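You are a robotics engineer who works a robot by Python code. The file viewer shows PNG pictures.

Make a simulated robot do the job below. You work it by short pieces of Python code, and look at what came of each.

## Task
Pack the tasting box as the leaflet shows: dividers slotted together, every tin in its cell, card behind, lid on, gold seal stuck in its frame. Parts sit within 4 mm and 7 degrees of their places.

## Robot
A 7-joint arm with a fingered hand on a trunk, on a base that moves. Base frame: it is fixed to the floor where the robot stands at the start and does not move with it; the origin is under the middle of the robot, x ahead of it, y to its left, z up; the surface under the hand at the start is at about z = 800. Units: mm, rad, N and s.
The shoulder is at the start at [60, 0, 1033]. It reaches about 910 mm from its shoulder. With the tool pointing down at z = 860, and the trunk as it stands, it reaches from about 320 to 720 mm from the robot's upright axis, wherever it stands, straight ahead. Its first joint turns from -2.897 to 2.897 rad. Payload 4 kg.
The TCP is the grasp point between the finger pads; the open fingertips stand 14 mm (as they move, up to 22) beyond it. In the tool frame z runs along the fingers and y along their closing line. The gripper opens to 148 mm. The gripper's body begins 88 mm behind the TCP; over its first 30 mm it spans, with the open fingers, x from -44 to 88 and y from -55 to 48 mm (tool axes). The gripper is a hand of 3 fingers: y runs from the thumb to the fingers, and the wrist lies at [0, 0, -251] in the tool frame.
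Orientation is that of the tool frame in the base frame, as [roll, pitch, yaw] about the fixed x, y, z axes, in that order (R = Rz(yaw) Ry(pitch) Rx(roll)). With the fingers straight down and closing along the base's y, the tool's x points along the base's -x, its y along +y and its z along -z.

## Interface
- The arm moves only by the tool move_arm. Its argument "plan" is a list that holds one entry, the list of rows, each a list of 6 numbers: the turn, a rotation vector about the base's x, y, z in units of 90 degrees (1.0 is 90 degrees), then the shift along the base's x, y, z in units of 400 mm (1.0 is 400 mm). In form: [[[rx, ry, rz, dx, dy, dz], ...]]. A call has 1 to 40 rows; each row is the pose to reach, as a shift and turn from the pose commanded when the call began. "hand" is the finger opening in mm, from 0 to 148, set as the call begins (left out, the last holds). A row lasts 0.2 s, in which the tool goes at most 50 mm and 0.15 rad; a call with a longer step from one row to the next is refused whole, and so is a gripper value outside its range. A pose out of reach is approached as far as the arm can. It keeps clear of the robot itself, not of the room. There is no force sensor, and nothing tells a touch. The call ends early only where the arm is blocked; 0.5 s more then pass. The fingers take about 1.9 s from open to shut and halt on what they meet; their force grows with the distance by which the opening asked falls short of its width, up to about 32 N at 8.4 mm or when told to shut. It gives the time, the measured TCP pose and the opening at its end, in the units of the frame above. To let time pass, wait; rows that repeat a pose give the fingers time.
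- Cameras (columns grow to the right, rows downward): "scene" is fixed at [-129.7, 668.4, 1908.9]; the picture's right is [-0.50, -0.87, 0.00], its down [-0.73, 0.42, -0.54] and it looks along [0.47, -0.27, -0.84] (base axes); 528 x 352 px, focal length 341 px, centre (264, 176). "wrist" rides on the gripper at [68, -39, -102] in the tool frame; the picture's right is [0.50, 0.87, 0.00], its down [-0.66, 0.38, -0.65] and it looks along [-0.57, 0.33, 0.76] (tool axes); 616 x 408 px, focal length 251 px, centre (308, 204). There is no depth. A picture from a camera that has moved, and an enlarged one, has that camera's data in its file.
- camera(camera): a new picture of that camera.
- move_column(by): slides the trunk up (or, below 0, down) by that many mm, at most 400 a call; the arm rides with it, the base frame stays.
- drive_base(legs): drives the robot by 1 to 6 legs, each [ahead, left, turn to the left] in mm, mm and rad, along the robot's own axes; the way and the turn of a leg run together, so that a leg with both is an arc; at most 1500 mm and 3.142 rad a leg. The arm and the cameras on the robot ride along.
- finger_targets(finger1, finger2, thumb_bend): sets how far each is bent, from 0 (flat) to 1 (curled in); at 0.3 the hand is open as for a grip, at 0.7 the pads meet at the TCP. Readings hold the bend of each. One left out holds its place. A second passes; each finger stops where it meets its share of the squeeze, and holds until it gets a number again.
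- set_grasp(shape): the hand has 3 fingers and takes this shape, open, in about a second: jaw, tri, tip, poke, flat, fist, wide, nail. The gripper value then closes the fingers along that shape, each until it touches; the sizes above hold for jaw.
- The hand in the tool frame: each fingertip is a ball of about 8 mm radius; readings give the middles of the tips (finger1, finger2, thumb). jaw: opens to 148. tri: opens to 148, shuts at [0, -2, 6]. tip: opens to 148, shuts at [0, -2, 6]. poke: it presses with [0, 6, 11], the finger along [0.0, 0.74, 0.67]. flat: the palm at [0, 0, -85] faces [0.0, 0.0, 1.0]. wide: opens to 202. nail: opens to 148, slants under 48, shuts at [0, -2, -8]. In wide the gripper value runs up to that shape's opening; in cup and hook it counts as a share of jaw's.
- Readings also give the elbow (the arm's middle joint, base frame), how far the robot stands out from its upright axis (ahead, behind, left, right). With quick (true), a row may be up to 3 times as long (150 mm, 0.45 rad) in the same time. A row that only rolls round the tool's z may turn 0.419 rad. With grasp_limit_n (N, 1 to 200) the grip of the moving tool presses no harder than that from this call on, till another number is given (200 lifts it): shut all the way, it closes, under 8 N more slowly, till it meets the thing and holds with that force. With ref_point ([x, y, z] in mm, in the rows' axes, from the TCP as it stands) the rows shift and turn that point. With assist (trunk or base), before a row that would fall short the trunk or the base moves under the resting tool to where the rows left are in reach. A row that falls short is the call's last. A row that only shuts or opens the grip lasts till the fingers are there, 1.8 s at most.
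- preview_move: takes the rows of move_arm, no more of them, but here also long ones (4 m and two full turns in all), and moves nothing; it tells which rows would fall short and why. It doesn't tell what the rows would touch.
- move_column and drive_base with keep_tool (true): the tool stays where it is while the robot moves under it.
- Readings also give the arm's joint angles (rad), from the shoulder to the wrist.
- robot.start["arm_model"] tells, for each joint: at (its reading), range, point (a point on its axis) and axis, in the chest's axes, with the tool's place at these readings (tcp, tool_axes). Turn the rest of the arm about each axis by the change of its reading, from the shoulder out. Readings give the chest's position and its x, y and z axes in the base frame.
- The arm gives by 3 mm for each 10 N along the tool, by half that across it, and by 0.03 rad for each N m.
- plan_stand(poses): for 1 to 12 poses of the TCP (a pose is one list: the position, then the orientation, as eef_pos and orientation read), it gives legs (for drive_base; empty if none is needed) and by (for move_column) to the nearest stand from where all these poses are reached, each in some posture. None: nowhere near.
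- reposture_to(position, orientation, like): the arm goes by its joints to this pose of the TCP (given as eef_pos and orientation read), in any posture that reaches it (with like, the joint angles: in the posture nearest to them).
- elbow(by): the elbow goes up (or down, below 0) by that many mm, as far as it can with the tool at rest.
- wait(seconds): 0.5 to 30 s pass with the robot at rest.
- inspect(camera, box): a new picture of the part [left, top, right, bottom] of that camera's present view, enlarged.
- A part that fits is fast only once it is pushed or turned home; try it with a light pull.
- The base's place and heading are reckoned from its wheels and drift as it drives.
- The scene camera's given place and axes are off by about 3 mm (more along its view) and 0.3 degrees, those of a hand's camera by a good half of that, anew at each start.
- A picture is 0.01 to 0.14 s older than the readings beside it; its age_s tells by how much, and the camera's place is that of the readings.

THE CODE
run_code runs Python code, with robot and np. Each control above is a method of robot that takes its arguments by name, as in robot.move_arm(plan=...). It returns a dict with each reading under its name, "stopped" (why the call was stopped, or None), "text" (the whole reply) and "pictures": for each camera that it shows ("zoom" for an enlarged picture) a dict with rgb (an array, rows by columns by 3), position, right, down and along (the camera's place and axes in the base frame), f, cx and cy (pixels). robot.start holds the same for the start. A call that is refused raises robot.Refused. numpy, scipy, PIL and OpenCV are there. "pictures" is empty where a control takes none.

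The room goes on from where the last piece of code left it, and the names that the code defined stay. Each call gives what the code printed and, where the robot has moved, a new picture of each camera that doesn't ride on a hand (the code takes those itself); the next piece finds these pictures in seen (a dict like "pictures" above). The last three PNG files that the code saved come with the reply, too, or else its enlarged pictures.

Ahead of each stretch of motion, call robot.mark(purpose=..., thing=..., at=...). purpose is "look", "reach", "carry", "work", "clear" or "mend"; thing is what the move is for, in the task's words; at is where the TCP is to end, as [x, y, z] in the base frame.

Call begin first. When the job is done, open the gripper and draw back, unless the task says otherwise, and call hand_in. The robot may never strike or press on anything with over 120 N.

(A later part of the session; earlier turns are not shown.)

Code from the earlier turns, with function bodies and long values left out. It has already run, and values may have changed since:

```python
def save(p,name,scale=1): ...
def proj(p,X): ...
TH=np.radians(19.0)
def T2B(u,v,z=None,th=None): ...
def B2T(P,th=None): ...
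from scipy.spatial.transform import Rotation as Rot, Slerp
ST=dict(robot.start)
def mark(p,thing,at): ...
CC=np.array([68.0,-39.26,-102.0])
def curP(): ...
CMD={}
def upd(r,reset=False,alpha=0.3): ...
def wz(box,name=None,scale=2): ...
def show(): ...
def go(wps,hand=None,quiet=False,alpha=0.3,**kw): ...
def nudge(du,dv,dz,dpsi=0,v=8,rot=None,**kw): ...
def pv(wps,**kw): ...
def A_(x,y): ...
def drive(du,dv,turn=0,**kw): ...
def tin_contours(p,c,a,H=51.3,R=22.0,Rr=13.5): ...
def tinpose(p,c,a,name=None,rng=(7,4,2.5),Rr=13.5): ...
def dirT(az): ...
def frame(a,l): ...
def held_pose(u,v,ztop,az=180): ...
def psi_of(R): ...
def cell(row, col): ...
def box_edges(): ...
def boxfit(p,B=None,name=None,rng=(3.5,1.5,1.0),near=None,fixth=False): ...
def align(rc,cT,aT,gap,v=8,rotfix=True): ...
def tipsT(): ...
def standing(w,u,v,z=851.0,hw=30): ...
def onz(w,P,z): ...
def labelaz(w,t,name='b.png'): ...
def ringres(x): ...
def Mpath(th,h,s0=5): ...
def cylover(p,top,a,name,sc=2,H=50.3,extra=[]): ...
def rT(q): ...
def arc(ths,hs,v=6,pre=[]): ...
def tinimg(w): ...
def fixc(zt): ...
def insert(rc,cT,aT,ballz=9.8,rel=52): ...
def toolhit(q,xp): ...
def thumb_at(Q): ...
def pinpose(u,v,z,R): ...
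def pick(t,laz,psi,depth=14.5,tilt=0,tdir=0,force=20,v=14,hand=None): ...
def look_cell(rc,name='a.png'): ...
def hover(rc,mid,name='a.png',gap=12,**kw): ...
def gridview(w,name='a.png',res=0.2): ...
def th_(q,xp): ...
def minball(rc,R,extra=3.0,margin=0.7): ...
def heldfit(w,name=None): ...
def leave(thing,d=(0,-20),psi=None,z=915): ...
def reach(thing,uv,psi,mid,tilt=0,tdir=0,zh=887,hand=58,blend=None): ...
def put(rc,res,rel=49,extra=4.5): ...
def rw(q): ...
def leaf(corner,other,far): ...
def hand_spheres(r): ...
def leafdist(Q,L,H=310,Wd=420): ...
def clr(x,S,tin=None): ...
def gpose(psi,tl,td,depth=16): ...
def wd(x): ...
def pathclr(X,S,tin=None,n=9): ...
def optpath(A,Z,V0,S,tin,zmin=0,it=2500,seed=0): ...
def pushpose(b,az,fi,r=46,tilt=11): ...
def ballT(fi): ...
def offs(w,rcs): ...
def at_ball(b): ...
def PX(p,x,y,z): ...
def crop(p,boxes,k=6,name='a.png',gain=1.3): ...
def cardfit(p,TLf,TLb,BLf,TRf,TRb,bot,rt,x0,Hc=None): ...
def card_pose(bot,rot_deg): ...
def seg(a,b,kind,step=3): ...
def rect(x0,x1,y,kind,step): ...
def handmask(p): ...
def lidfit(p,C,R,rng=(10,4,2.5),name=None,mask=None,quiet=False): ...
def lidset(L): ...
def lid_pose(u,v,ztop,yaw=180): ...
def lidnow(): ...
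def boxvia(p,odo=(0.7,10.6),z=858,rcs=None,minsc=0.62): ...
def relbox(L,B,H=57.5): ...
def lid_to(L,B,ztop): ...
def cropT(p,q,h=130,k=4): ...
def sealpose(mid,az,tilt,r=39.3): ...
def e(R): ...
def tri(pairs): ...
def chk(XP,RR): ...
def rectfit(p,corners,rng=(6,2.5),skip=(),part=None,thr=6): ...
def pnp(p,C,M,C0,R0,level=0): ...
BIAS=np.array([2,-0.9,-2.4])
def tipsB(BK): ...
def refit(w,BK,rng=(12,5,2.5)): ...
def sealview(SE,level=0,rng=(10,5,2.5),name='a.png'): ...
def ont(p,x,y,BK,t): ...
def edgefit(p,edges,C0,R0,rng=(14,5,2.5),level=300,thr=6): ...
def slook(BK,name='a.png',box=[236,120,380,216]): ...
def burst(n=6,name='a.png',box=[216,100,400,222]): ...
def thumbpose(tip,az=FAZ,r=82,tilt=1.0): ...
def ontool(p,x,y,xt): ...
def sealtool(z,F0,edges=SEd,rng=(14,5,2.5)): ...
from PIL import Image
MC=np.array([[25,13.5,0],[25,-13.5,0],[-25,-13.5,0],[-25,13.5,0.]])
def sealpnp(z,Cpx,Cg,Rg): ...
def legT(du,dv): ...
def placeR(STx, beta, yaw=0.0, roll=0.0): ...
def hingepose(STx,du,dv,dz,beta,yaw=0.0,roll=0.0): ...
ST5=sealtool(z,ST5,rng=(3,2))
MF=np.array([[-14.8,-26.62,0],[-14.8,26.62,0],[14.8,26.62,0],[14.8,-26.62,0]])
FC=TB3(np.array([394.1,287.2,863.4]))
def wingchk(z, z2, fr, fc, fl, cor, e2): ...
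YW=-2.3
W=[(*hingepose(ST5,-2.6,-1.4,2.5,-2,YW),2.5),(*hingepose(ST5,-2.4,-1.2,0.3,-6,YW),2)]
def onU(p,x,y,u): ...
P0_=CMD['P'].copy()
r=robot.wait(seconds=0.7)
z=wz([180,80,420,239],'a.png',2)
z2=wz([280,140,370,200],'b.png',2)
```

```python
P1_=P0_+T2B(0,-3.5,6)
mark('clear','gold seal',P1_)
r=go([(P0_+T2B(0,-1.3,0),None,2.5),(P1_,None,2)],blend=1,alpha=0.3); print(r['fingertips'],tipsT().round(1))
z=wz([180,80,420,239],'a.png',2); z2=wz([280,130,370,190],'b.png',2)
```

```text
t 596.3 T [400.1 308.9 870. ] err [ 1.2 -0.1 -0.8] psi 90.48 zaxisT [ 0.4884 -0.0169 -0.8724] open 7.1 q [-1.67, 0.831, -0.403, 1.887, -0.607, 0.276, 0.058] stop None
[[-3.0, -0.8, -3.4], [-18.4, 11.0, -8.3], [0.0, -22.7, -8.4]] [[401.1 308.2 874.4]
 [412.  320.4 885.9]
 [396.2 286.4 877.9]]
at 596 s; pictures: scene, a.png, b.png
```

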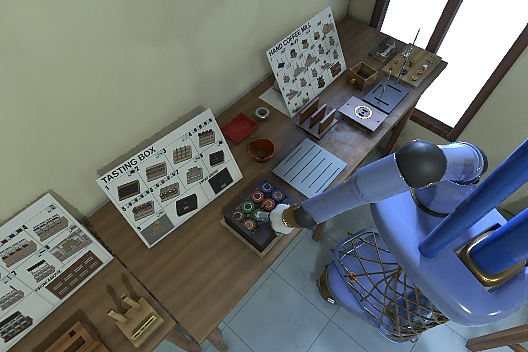

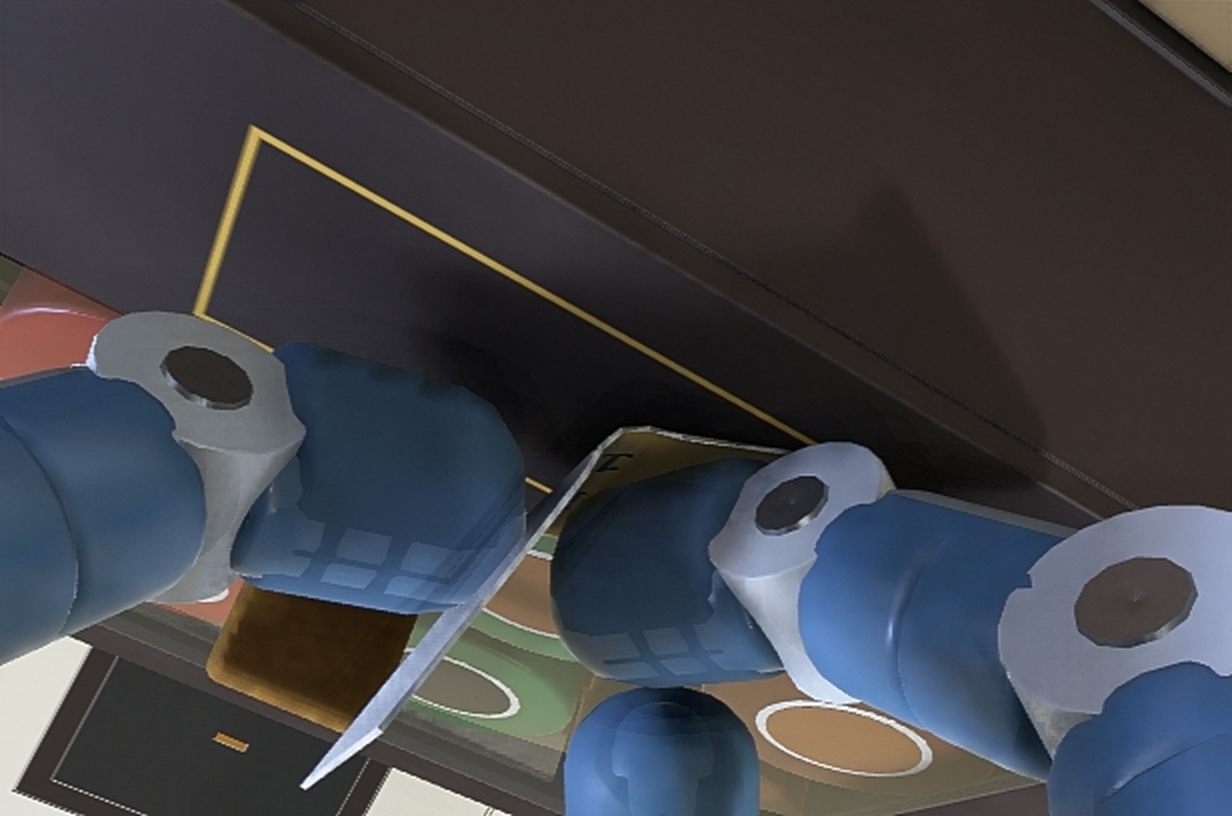

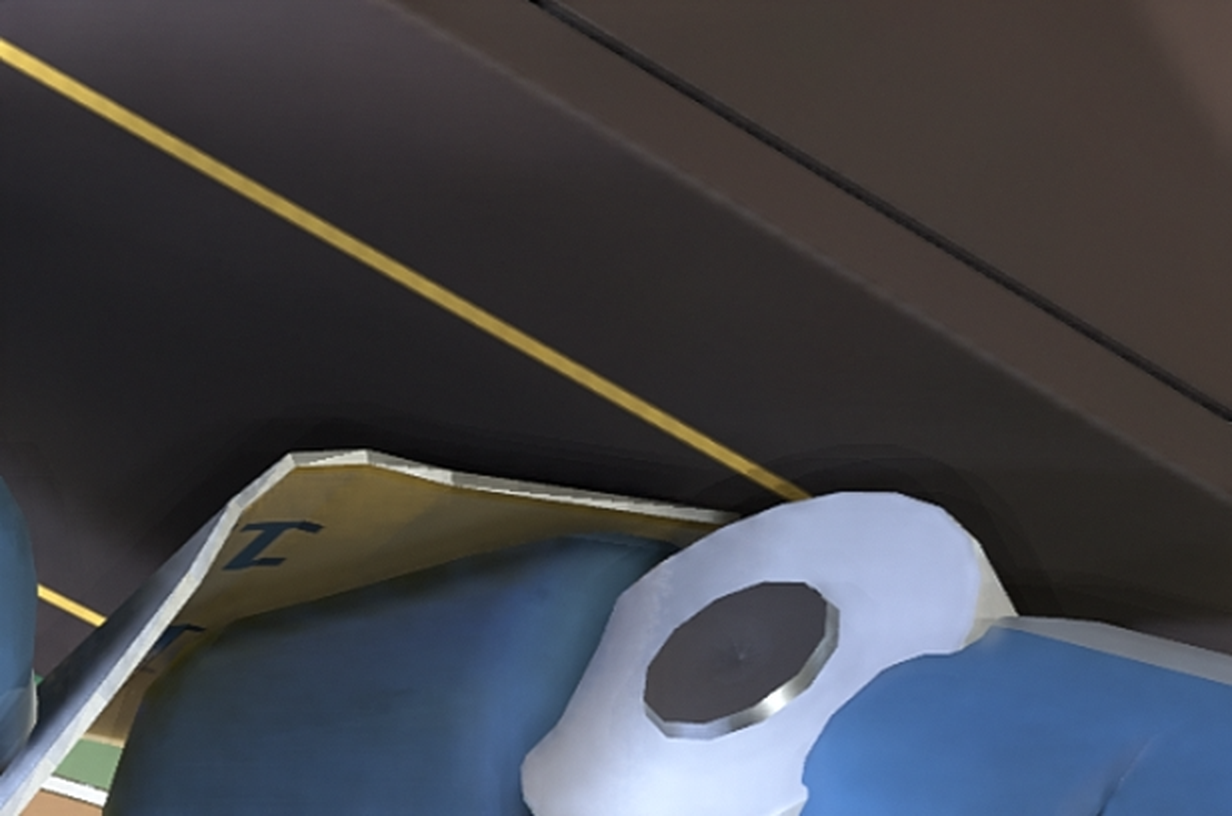

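```python
def rayT(p,x,y):
    d=np.array(p['along'])+np.array(p['right'])*(x-p['cx'])/p['f']+np.array(p['down'])*(y-p['cy'])/p['f']; return CC-BIAS,p['R'].inv().apply(d)
def onfinger(p,x,y,rad,off):
    o,d=rayT(p,x,y); rad=np.array([*rad,0.]); n=np.cross([0,0,1.],rad); n*=np.sign(n@o); q=o+d*(off-n@o)/(n@d); return np.array([q@rad,q[2]]).round(1)
for off in (8,10,12):
    print(off,'f1 DIP',onfinger(z,792/2,504/2,(0.866,0.5),off),'PIP',onfinger(z,1135/2,602/2,(0.866,0.5),off+2),'thumb DIP',onfinger(z,207/2,378/2,(0,-1),off))
print('f1 tip',np.array(ST['fingertips'][0])@[0.866,0.5,0],ST['fingertips'][0][2])
for uu in (380.0,381.0,382.): print(uu,[onU(z,*np.array(q)/2,uu).round(1) for q in [(383,732),(545,515),(597,450),(622,428),(650,428),(682,437),(785,450)]])
for zl in (863.0,863.8,864.6):
    f0=PX(z,255/2,134/2,zl); f2=PX(z2,800/2,492/2,zl); g=PX(z,202/2,313/2,zl); print(zl,f0.round(1),f2.round(1),g.round(1))
q=proj(seen['scene'],curP()[None])[0]
p=robot.inspect(camera='scene',box=[int(q[0]-21),int(q[1]-14),int(q[0]+21),int(q[1]+14)])['pictures']['zoom']; save(p,'b.png',2)
```

```text
8 f1 DIP [ 17.1 -12.3] PIP [ 38.3 -40.2] thumb DIP [ 43.5 -14.8]
10 f1 DIP [ 17.8 -15.3] PIP [ 38.3 -42.3] thumb DIP [ 43.3 -17.7]
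12 f1 DIP [ 18.5 -18.3] PIP [ 38.3 -44.4] thumb DIP [ 43.1 -20.7]
f1 tip -2.9979999999999998 -3.4
380.0 [array([380. , 285.7, 902. ]), array([380. , 291.5, 880.9]), array([380. , 293.8, 873.4]), array([380. , 295.2, 870.4]), array([380. , 297.5, 869.1]), array([380. , 300.4, 868.4]), array([380. , 310. , 864.6])]
381.0 [array([381. , 285.8, 901.8]), array([381. , 291.7, 880.3]), array([381. , 294. , 872.8]), array([381. , 295.5, 869.8]), array([381. , 297.8, 868.5]), array([381. , 300.8, 867.8]), array([381. , 310.4, 863.9])]
382.0 [array([382. , 286. , 901.5]), array([382. , 292. , 879.8]), array([382. , 294.3, 872.2]), array([382. , 295.7, 869.2]), array([382. , 298.1, 867.8]), array([382. , 301.1, 867.1]), array([382. , 310.9, 863.2])]
863.0 [379.  260.3 863. ] [379.2 312.1 863. ] [408.  260.3 863. ]
863.8 [377.9 260.4 863.8] [378.1 311.6 863.8] [406.6 260.4 863.8]
864.6 [376.8 260.5 864.6] [377.  311.  864.6] [405.1 260.5 864.6]
at 596 s; pictures: b.png
```

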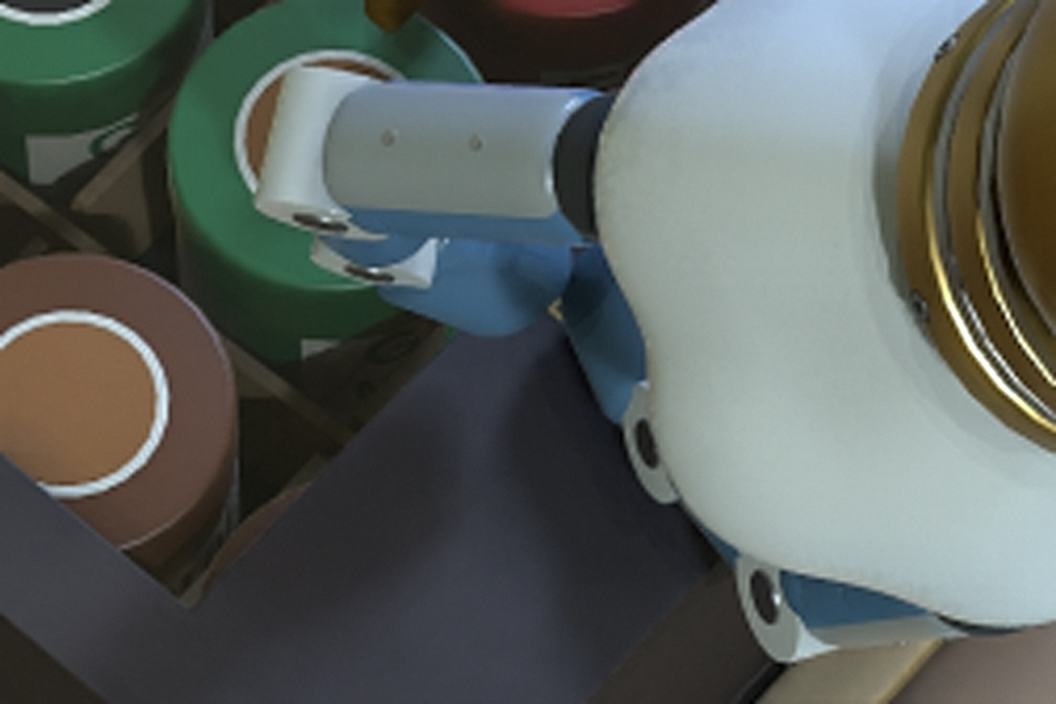

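```python
mark('work','gold seal',CMD['P']+T2B(-0.5,0,-2.5))
r=nudge(-0.5,0,-2.5,v=2,alpha=0)
r=robot.finger_targets(finger1=0.73); upd(r,alpha=0); show(); print(r['fingertips'],r['bend'],tipsT().round(1))
z=wz([180,80,420,239],'a.png',2); z2=wz([280,130,370,190],'b.png',2)
```

```text
t 597.2 T [399.7 309.  867.9] err [0.9 0.  0.1] psi 90.55 zaxisT [ 0.4874 -0.0175 -0.873 ] open 6.6 q [-1.672, 0.838, -0.405, 1.885, -0.607, 0.272, 0.061] stop None
t 598.4 T [399.7 309.  868.2] err [0.9 0.1 0.4] psi 90.55 zaxisT [ 0.4875 -0.0173 -0.8729] open 7.0 q [-1.672, 0.836, -0.405, 1.885, -0.607, 0.272, 0.061] stop None
[[-3.1, -1.5, -4.5], [-18.4, 11.0, -8.3], [0.0, -22.7, -8.4]] [0.77, 0.68, 0.55] [[400.2 307.7 873.6]
 [411.6 320.6 884.1]
 [395.8 286.5 876.1]]
at 598 s; pictures: scene, a.png, b.png
```

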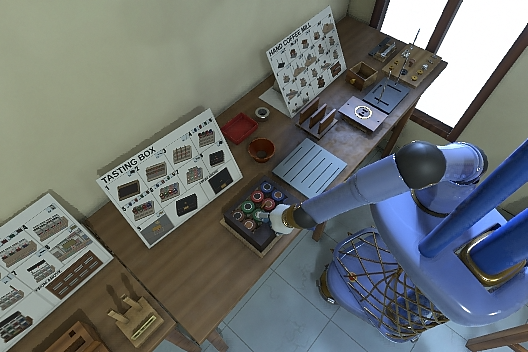

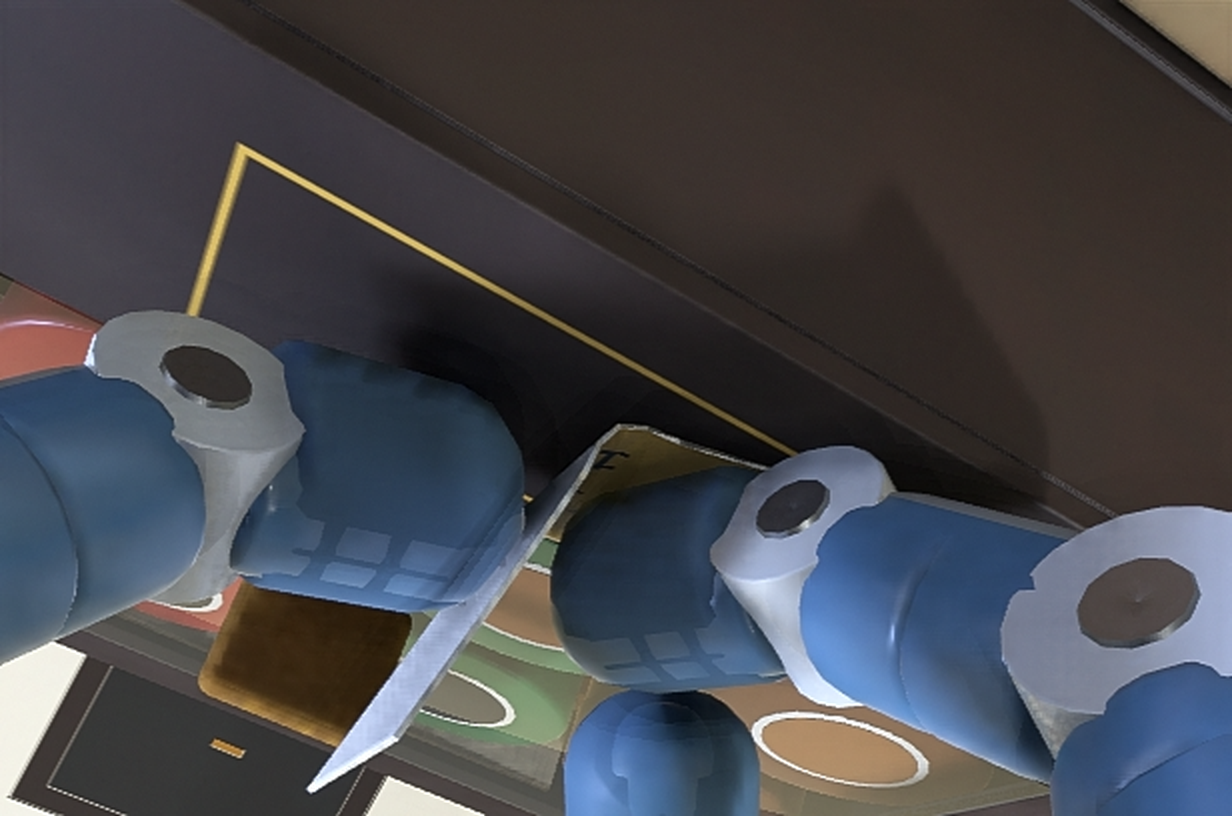

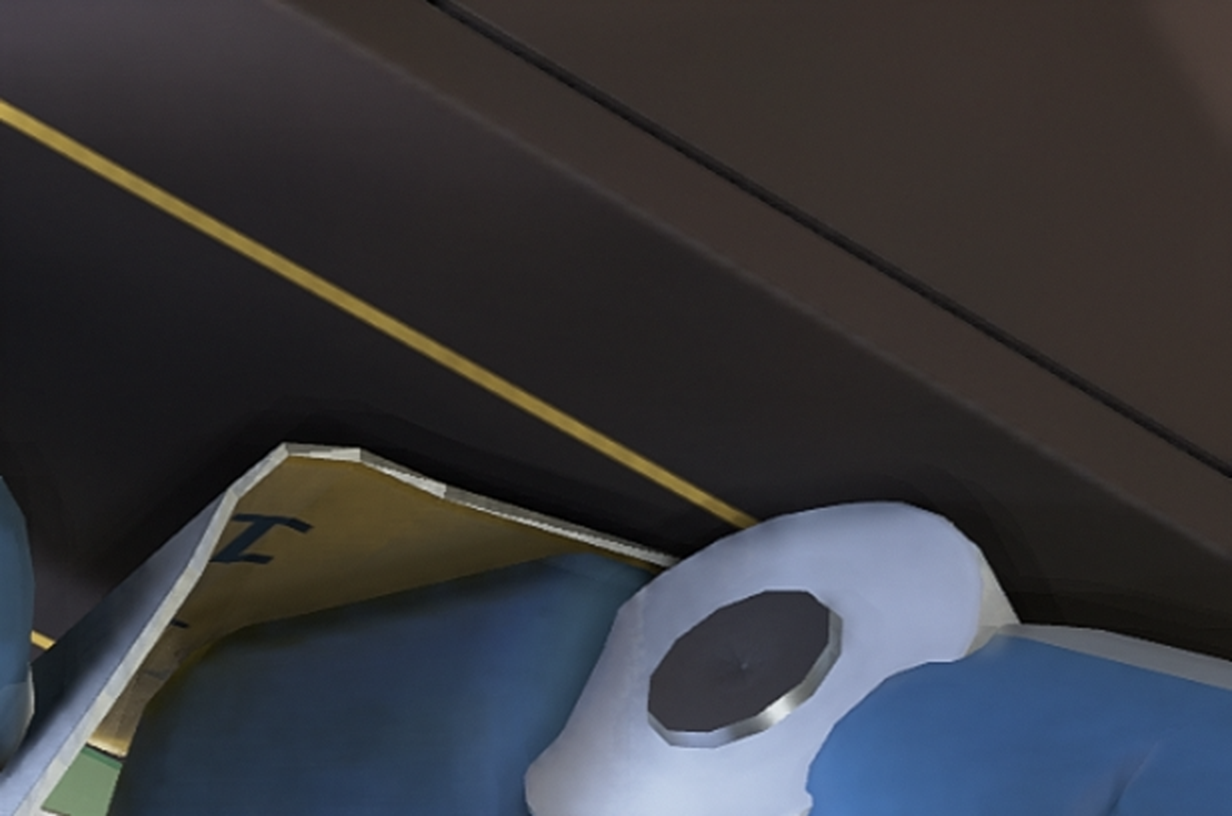

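```python
r=robot.wait(seconds=1); upd(r,alpha=0); show(); print(r['text'])
z=wz([180,80,420,239],'a.png',2)
```

```text
t 599.4 T [399.6 309.  868.2] err [0.8 0.1 0.4] psi 90.55 zaxisT [ 0.4875 -0.0174 -0.8729] open 7.0 q [-1.672, 0.836, -0.405, 1.885, -0.607, 0.272, 0.061] stop None
time: 599.4
eef_pos: [278.8, 422.0, 868.6]
orientation: [-3.115, 0.507, -2.789]
opening: 7.0
shape: fingers
bend: [0.77, 0.68, 0.55]
fingertips: [[-3.1, -1.5, -4.5], [-18.4, 11.0, -8.3], [0.0, -22.7, -8.4]]
joint angles: [-1.672, 0.836, -0.405, 1.885, -0.607, 0.272, 0.061]
elbow: [51.1, 229.7, 1348.6]
trunk travel left (down, up): [-584.0, 6.0]
robot x, y, heading: [-2.6, -42.3, -0.023]
stands out: [302.0, 318.0, 526.0, 317.0]
chest position: [-3.8, -40.9, 1147.6]
chest axes: [[0.9997, -0.0228, 0.0001], [0.0228, 0.9997, -0.0002], [-0.0001, 0.0002, 1.0]]
at 599 s; pictures: scene, a.png
```

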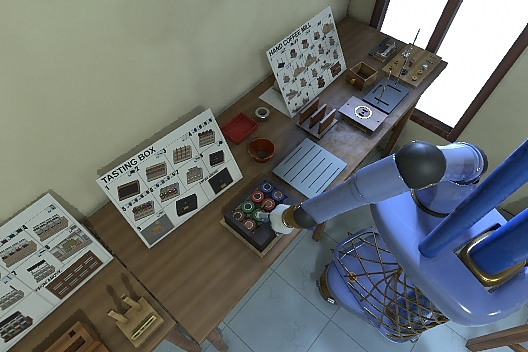

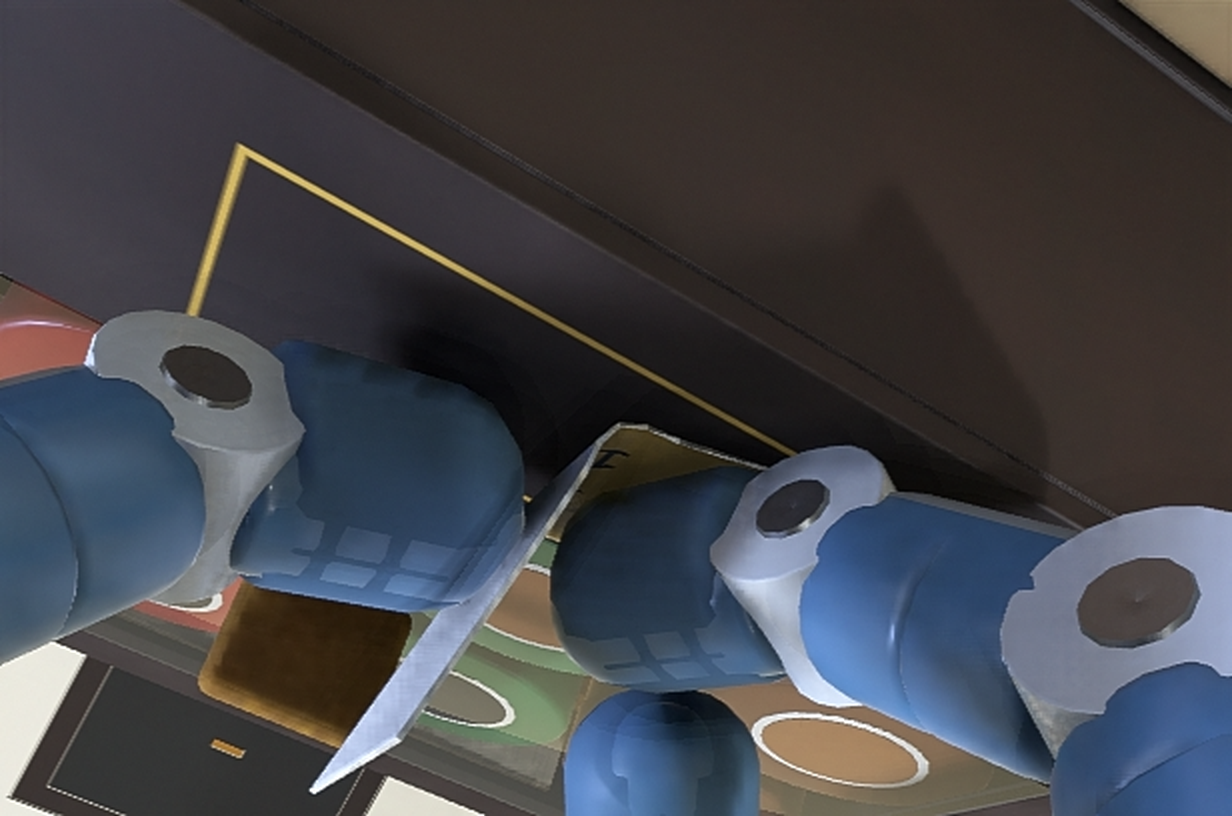

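```python
Pl=CMD['P']+T2B(0,4,40)
mark('mend','gold seal',Pl)
r=go([(CMD['P']+T2B(0,3,8),None,5),(Pl,None,14)],blend=4)
z=wz([180,80,420,239],'a.png',1)
r=robot.finger_targets(finger1=0.3); upd(r); print(r['time'],r['fingertips'],r['bend'])
z=wz([180,80,420,239],'b.png',2)
```

```text
t 600.9 T [399.6 313.7 907.1] err [ 0.7  0.9 -0.9] psi 90.54 zaxisT [ 0.4859 -0.0176 -0.8738] open 9.5 q [-1.616, 0.728, -0.328, 1.885, -0.656, 0.379, 0.047] stop None
602.2 [[9.9, 6.7, 5.8], [-18.4, 11.0, -8.3], [0.0, -22.7, -8.4]] [0.68, 0.68, 0.55]
at 602 s; pictures: scene, a.png, b.png
```

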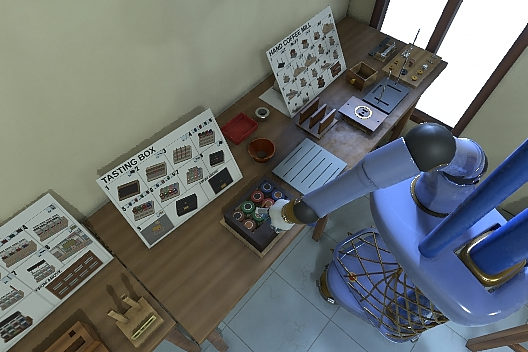

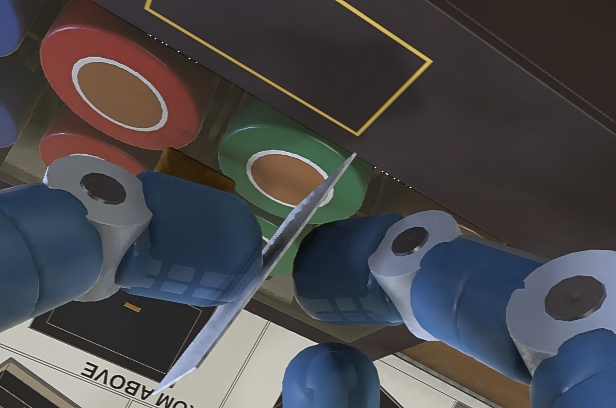

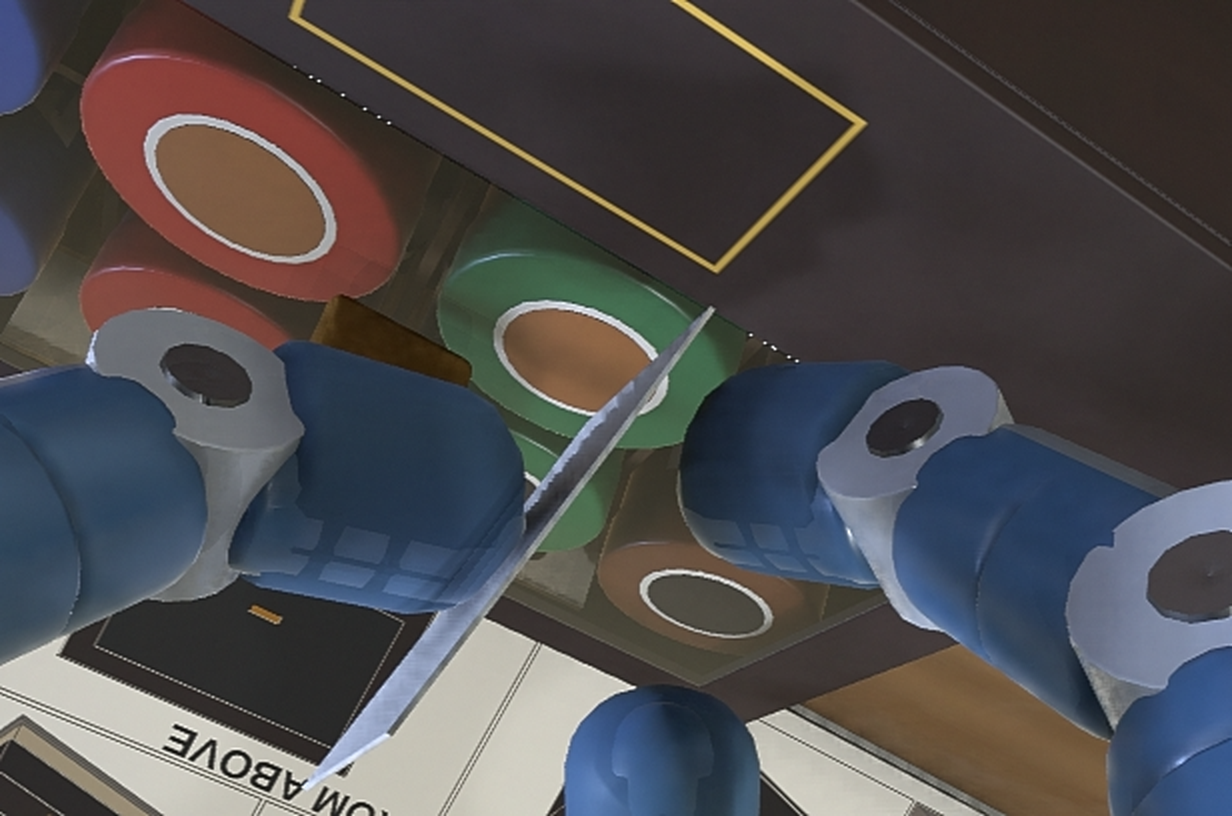

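```python
r=robot.move_arm(plan=[[[0,0,0,0,0,0]]],grasp_limit_n=10); upd(r); print(r['time'],r['fingertips'],r['bend'])
r=robot.finger_targets(finger1=0.3,finger2=0.775); upd(r); print(r['time'],r['fingertips'],r['bend'])
z=wz([180,80,420,239],'a.png',2)
```

```text
602.9 [[21.6, 12.5, 10.9], [-18.4, 11.0, -8.3], [0.0, -22.7, -8.4]] [0.59, 0.68, 0.55]
604.6 [[61.0, 36.3, 9.8], [-8.7, 4.9, -4.0], [0.0, -22.7, -8.4]] [0.35, 0.72, 0.51]
at 605 s; pictures: scene, a.png
```

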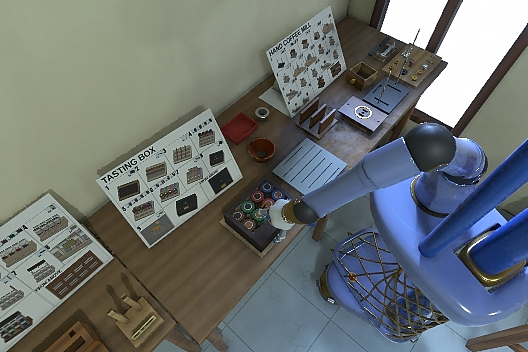

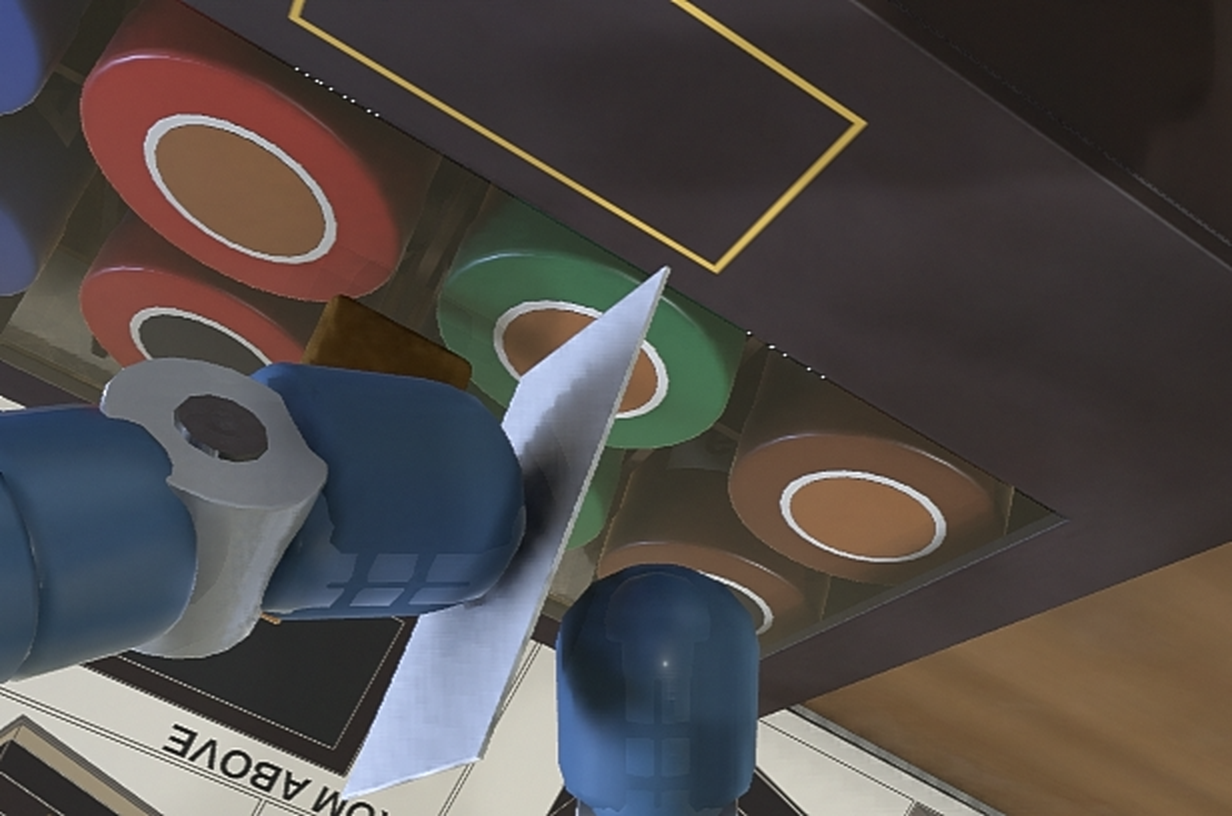

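```python
for i in range(2):
    r=robot.wait(seconds=1); upd(r); print(r['time'],r['fingertips'],r['bend'])
z=wz([180,80,420,239],'a.png',2)
```

```text
605.9 [[71.0, 40.8, 6.5], [-0.4, -0.6, -3.2], [0.0, -22.7, -8.4]] [0.3, 0.76, 0.52]
606.9 [[71.0, 40.8, 6.5], [2.9, -1.9, -3.4], [0.0, -22.7, -8.4]] [0.3, 0.77, 0.53]
at 607 s; pictures: scene, a.png
```

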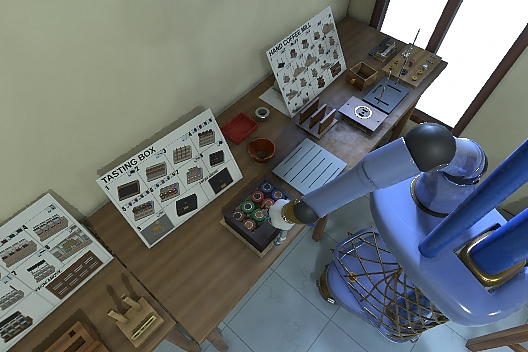

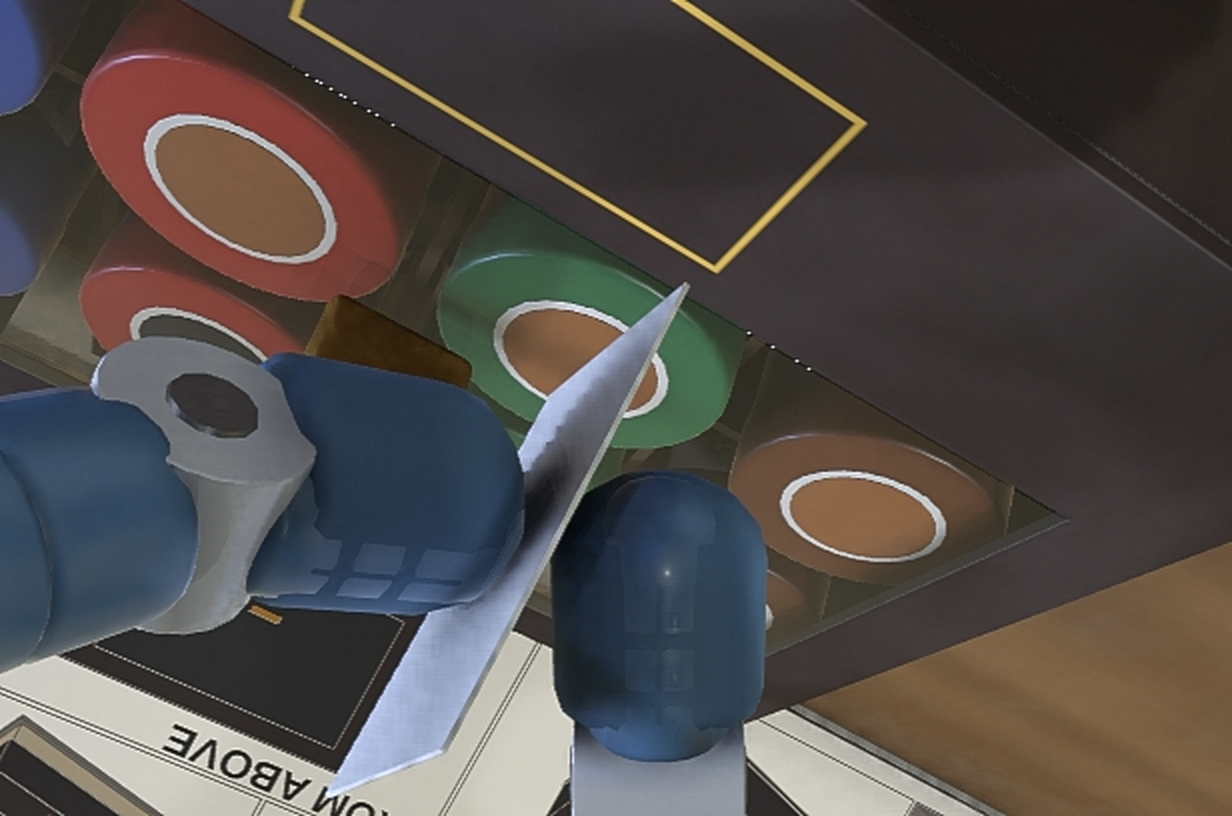

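```python
ims=[]
for i in range(4):
    r=robot.wait(seconds=0.5); upd(r); print(r['time'],r['fingertips'],r['bend'])
    z=wz([180,80,420,239]); ims.append(np.asarray(z['rgb']).astype(np.uint8))
Image.fromarray(np.vstack([np.hstack(ims[:2]),np.hstack(ims[2:])])).save('b.png'); save(z,'a.png',2)
```

```text
607.4 [[71.0, 40.8, 6.5], [2.9, -1.9, -3.4], [0.0, -22.7, -8.4]] [0.3, 0.77, 0.53]
608.0 [[71.0, 40.8, 6.5], [2.9, -1.9, -3.4], [0.0, -22.7, -8.4]] [0.3, 0.77, 0.53]
608.5 [[71.0, 40.8, 6.5], [2.9, -1.9, -3.4], [0.0, -22.7, -8.4]] [0.3, 0.77, 0.53]
609.0 [[71.0, 40.8, 6.5], [2.9, -1.9, -3.4], [0.0, -22.7, -8.4]] [0.3, 0.77, 0.53]
at 609 s; pictures: scene, b.png, a.png
```

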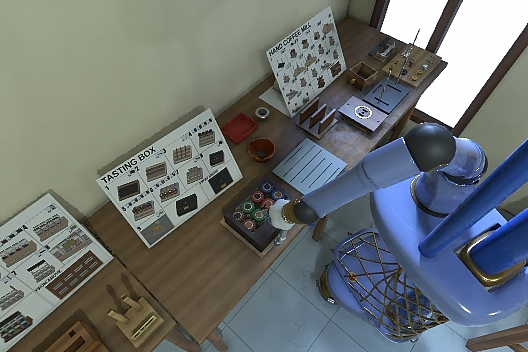

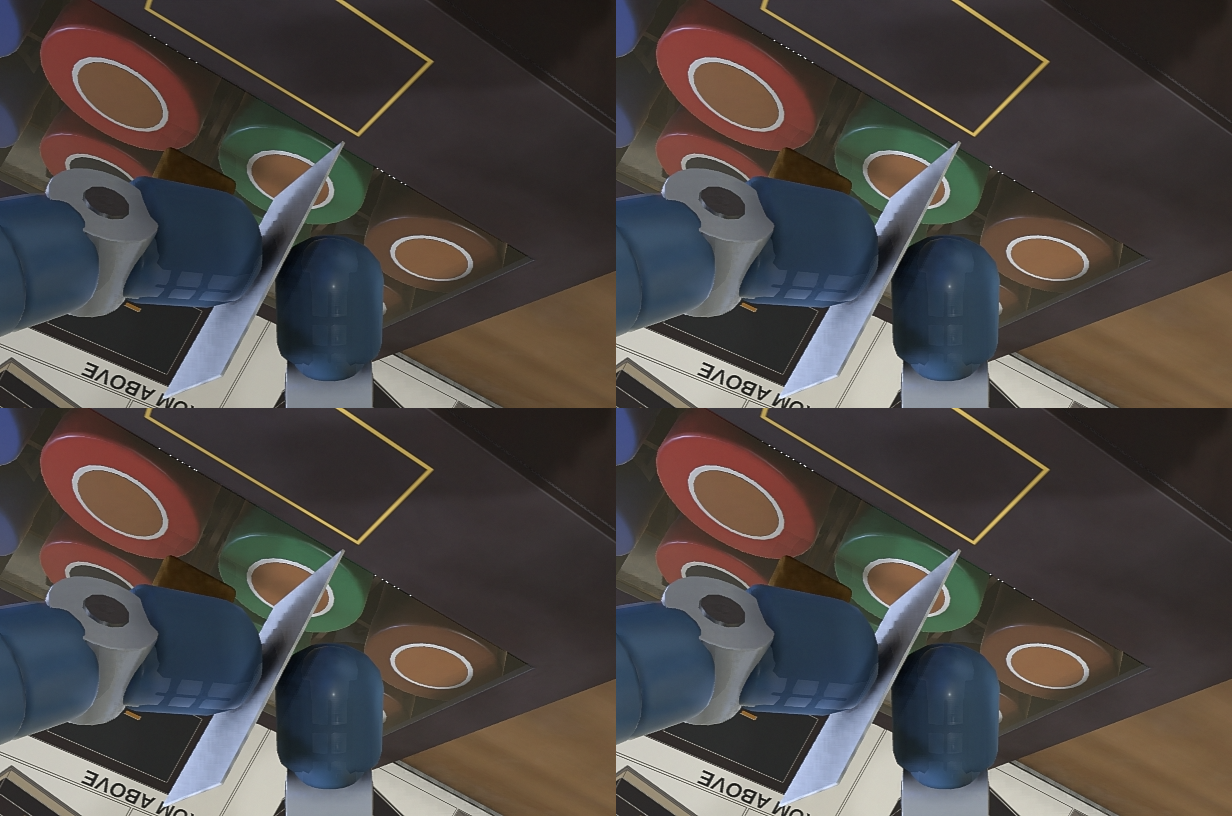

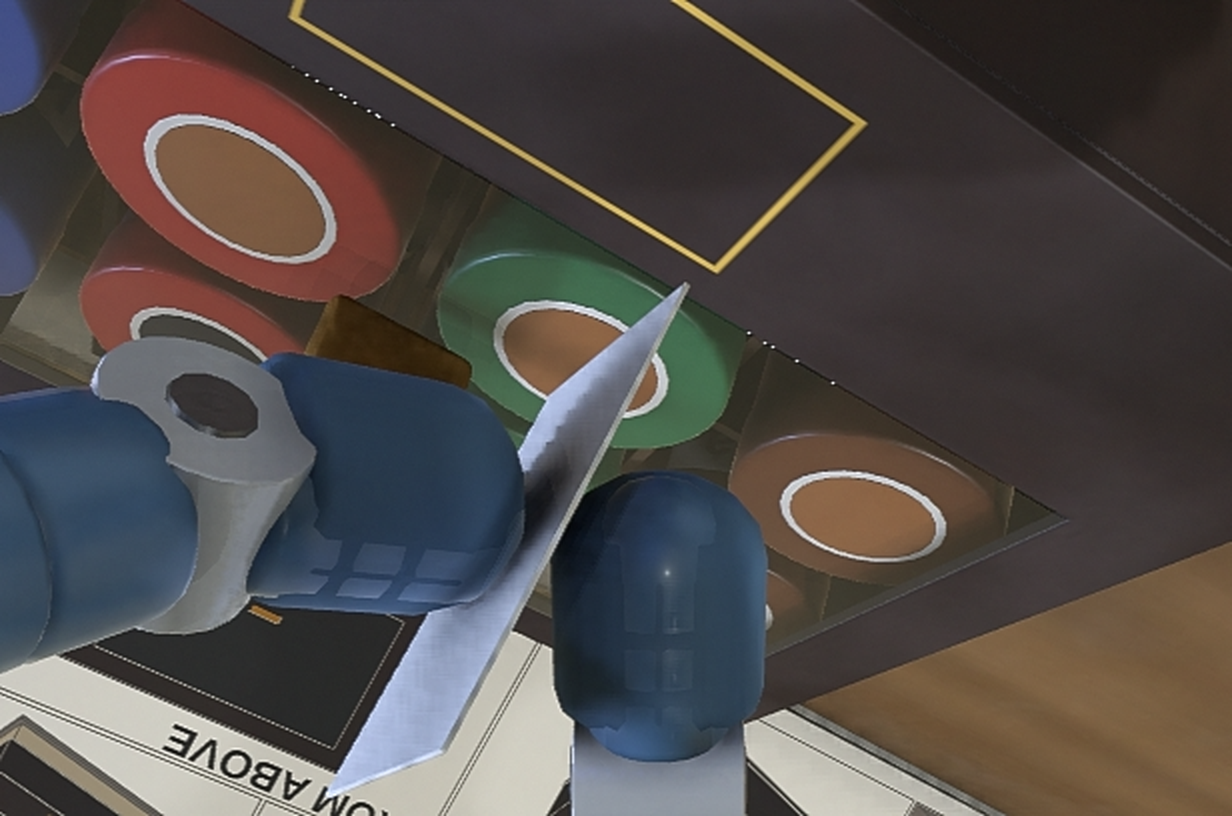

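```python
Cpx=np.array([[546,399],[684,284],[441,749],[330,796]])/2
ST6=sealpnp(z,Cpx,ST5[0],Rot.from_euler('x',-12,degrees=True)*ST5[1])
SE2=[((25,13),(25,-13)),((24,-13.5),(-24,-13.5)),((-25,-13),(-25,13)),((-24,13.5),(-14,13.5)),((19,13.5),(24,13.5))]
ST6=sealtool(z,ST6,edges=SE2,rng=(2.5,1.5)); print((ST6[1].apply(MC)+ST6[0]-BIAS).round(1))
Ri=ST6[1].inv()
for t in ST['fingertips']: print('tip in seal (long,h,glue)',Ri.apply(np.array(t)+BIAS-ST6[0]).round(1))
print('seal axes in T',B2T((z['R']*ST6[1]).as_matrix().T).round(3))
print('hinge now',B2T(z['P']+z['R'].apply(ST6[0]+ST6[1].apply([8.5,0,0]))).round(1))
zf=wz([215,20,385,140],'a.png',2)
```

```text
at [396.17 297.64 913.32] normal [ -4.85 -56.56] az 77.48 res 1.3
  in tool (true) [ -1.5 -15.4  -4.8] normal [ 0.16 -0.98  0.09] long [0.45 0.16 0.88]
[[ -2.  -12.8  23.4]
 [ 21.6 -10.2  10.7]
 [ -1.  -18.1 -33.1]
 [-24.7 -20.7 -20.4]]
at [392.54 296.9  914.72] normal [ -5.09 -56.44] az 71.91 res 0.31
  in tool (true) [  1.  -16.2  -7.8] normal [ 0.17 -0.98  0.1 ] long [0.44 0.17 0.88]
[[ -0.  -13.4  20.4]
 [ 23.8 -10.6   8.1]
 [  2.  -19.  -36.1]
 [-21.9 -21.8 -23.8]]
tip in seal (long,h,glue) [ 52.8 -61.3 -42.5]
tip in seal (long,h,glue) [  7.1  -1.2 -13.2]
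tip in seal (long,h,glue) [-2.   1.3  6.2]
seal axes in T [[ 0.047  0.144 -0.989]
 [ 0.995 -0.095  0.033]
 [-0.089 -0.985 -0.147]]
hinge now [392.9 298.1 906.3]
at 609 s; pictures: a.png
```

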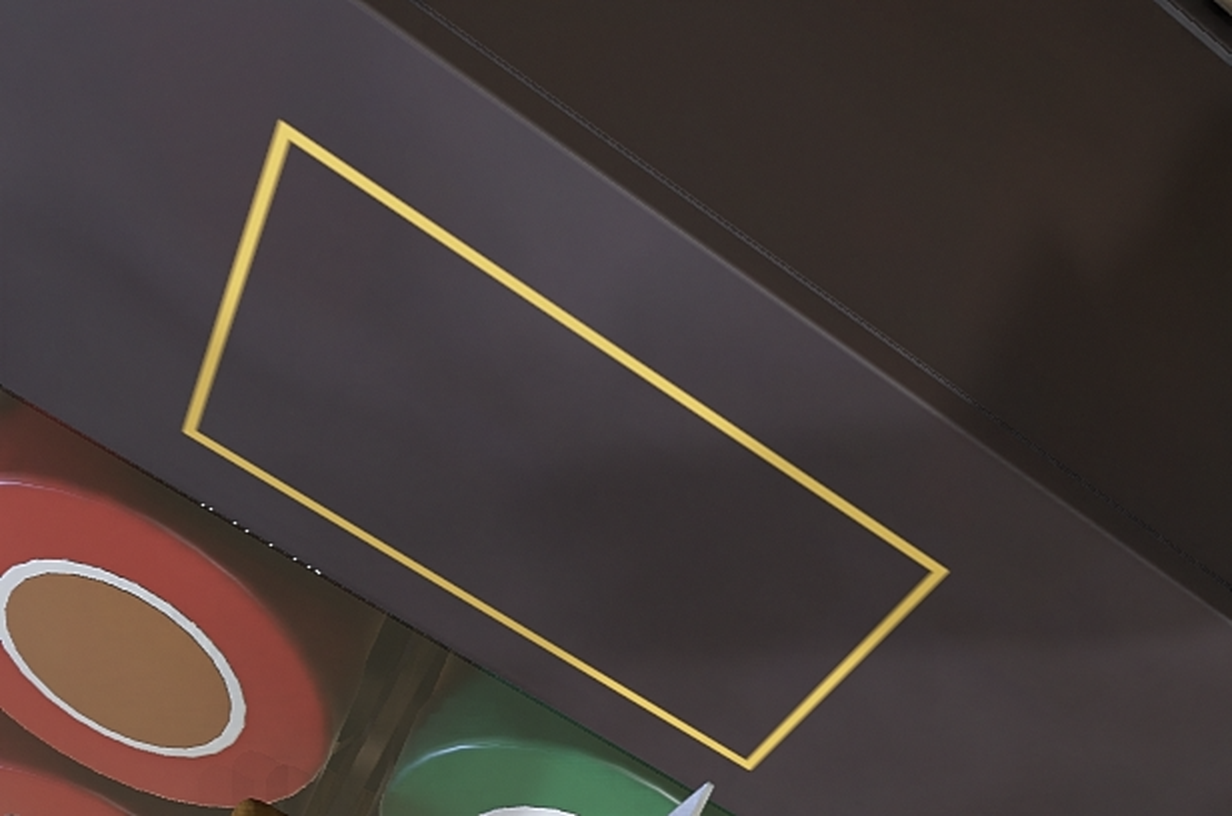

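```python
Fpx=np.array([[284,131],[940,571],[749,763],[191,429]])/2
Ff=pnp(zf,Fpx,MF,FC,Rot.from_rotvec([0,0,TH]),level=300)
FC=Ff[0].copy(); YW=-1.0
W=[(*hingepose(ST6,0,10.5,24,20,YW),9),(*hingepose(ST6,0,10.5,16.5,20,YW),4),(*hingepose(ST6,0,7,13,20,YW),4),(*hingepose(ST6,0,3,9,19,YW),4),(*hingepose(ST6,0,0.5,5.5,18,YW),3)]
for w in W+[(*hingepose(ST6,0,0,-1,18,YW),3)]: print(B2T(w[0]).round(1),np.array([B2T(w[0]+w[1].apply(t+BIAS)) for t in ST['fingertips']]).round(1).tolist(), 'thumb DIP',B2T(w[0]+w[1].apply(np.array([0,-41,-21.])+BIAS)).round(0),'cam',B2T(w[0]+w[1].apply(CC)).round(0))
pv(W,blend=4)
```

```text
at [394.28 286.59 862.5 ] normal [ 0.13 -0.04] az -0.51 res 0.92
[400.1 321.4 890.1] [[334.0, 361.8, 859.4], [393.3, 317.6, 892.3], [395.4, 296.2, 894.3]] thumb DIP [391. 276. 902.] cam [297. 263. 940.]
[400.1 321.4 882.6] [[334.0, 361.8, 851.9], [393.3, 317.6, 884.8], [395.4, 296.2, 886.8]] thumb DIP [391. 276. 894.] cam [297. 263. 932.]
[400.1 317.9 879.1] [[334.0, 358.3, 848.4], [393.3, 314.1, 881.3], [395.4, 292.7, 883.3]] thumb DIP [391. 272. 891.] cam [297. 260. 929.]
[400.1 314.  874.8] [[334.0, 353.8, 843.5], [393.3, 310.2, 877.1], [395.4, 288.8, 879.5]] thumb DIP [391. 269. 887.] cam [297. 257. 925.]
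[400.1 311.5 871. ] [[333.9, 350.8, 839.0], [393.3, 307.8, 873.4], [395.4, 286.4, 876.1]] thumb DIP [391. 266. 884.] cam [297. 255. 923.]
[400.1 311.  864.5] [[333.9, 350.3, 832.5], [393.3, 307.3, 866.9], [395.4, 285.9, 869.6]] thumb DIP [391. 266. 878.] cam [297. 255. 916.]
10 rows; every row is in reach
fingertips at the last pose, as now bent (base frame): [[204.0, 441.0, 840.0], [274.0, 420.0, 874.0], [284.0, 400.0, 876.0]]
at 609 s; pictures: scene
```

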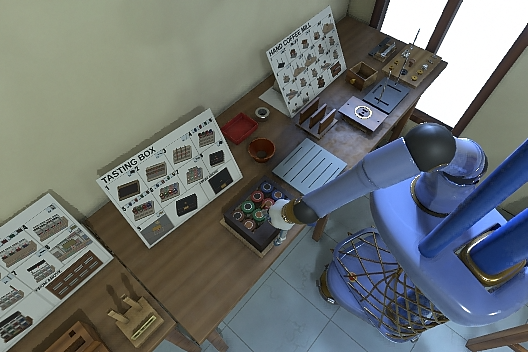

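```python
mark('carry','gold seal',W[-1][0])
r=go(W,blend=4); print(r['fingertips'],r['bend'])
z=wz([180,80,420,239],'a.png',2); z2=wz([285,130,375,190],'b.png',2)
```

```text
t 611.3 T [398.9 310.7 871.9] err [-1.5 -1.   1.2] psi 95.07 zaxisT [ 0.4578  0.1697 -0.8727] open 81.2 q [-1.667, 0.791, -0.471, 2.019, -0.698, -0.024, 0.117] stop None
[[71.0, 40.8, 6.5], [2.9, -1.9, -3.4], [0.0, -22.7, -8.4]] [0.3, 0.77, 0.53]
at 611 s; pictures: scene, a.png, b.png
```

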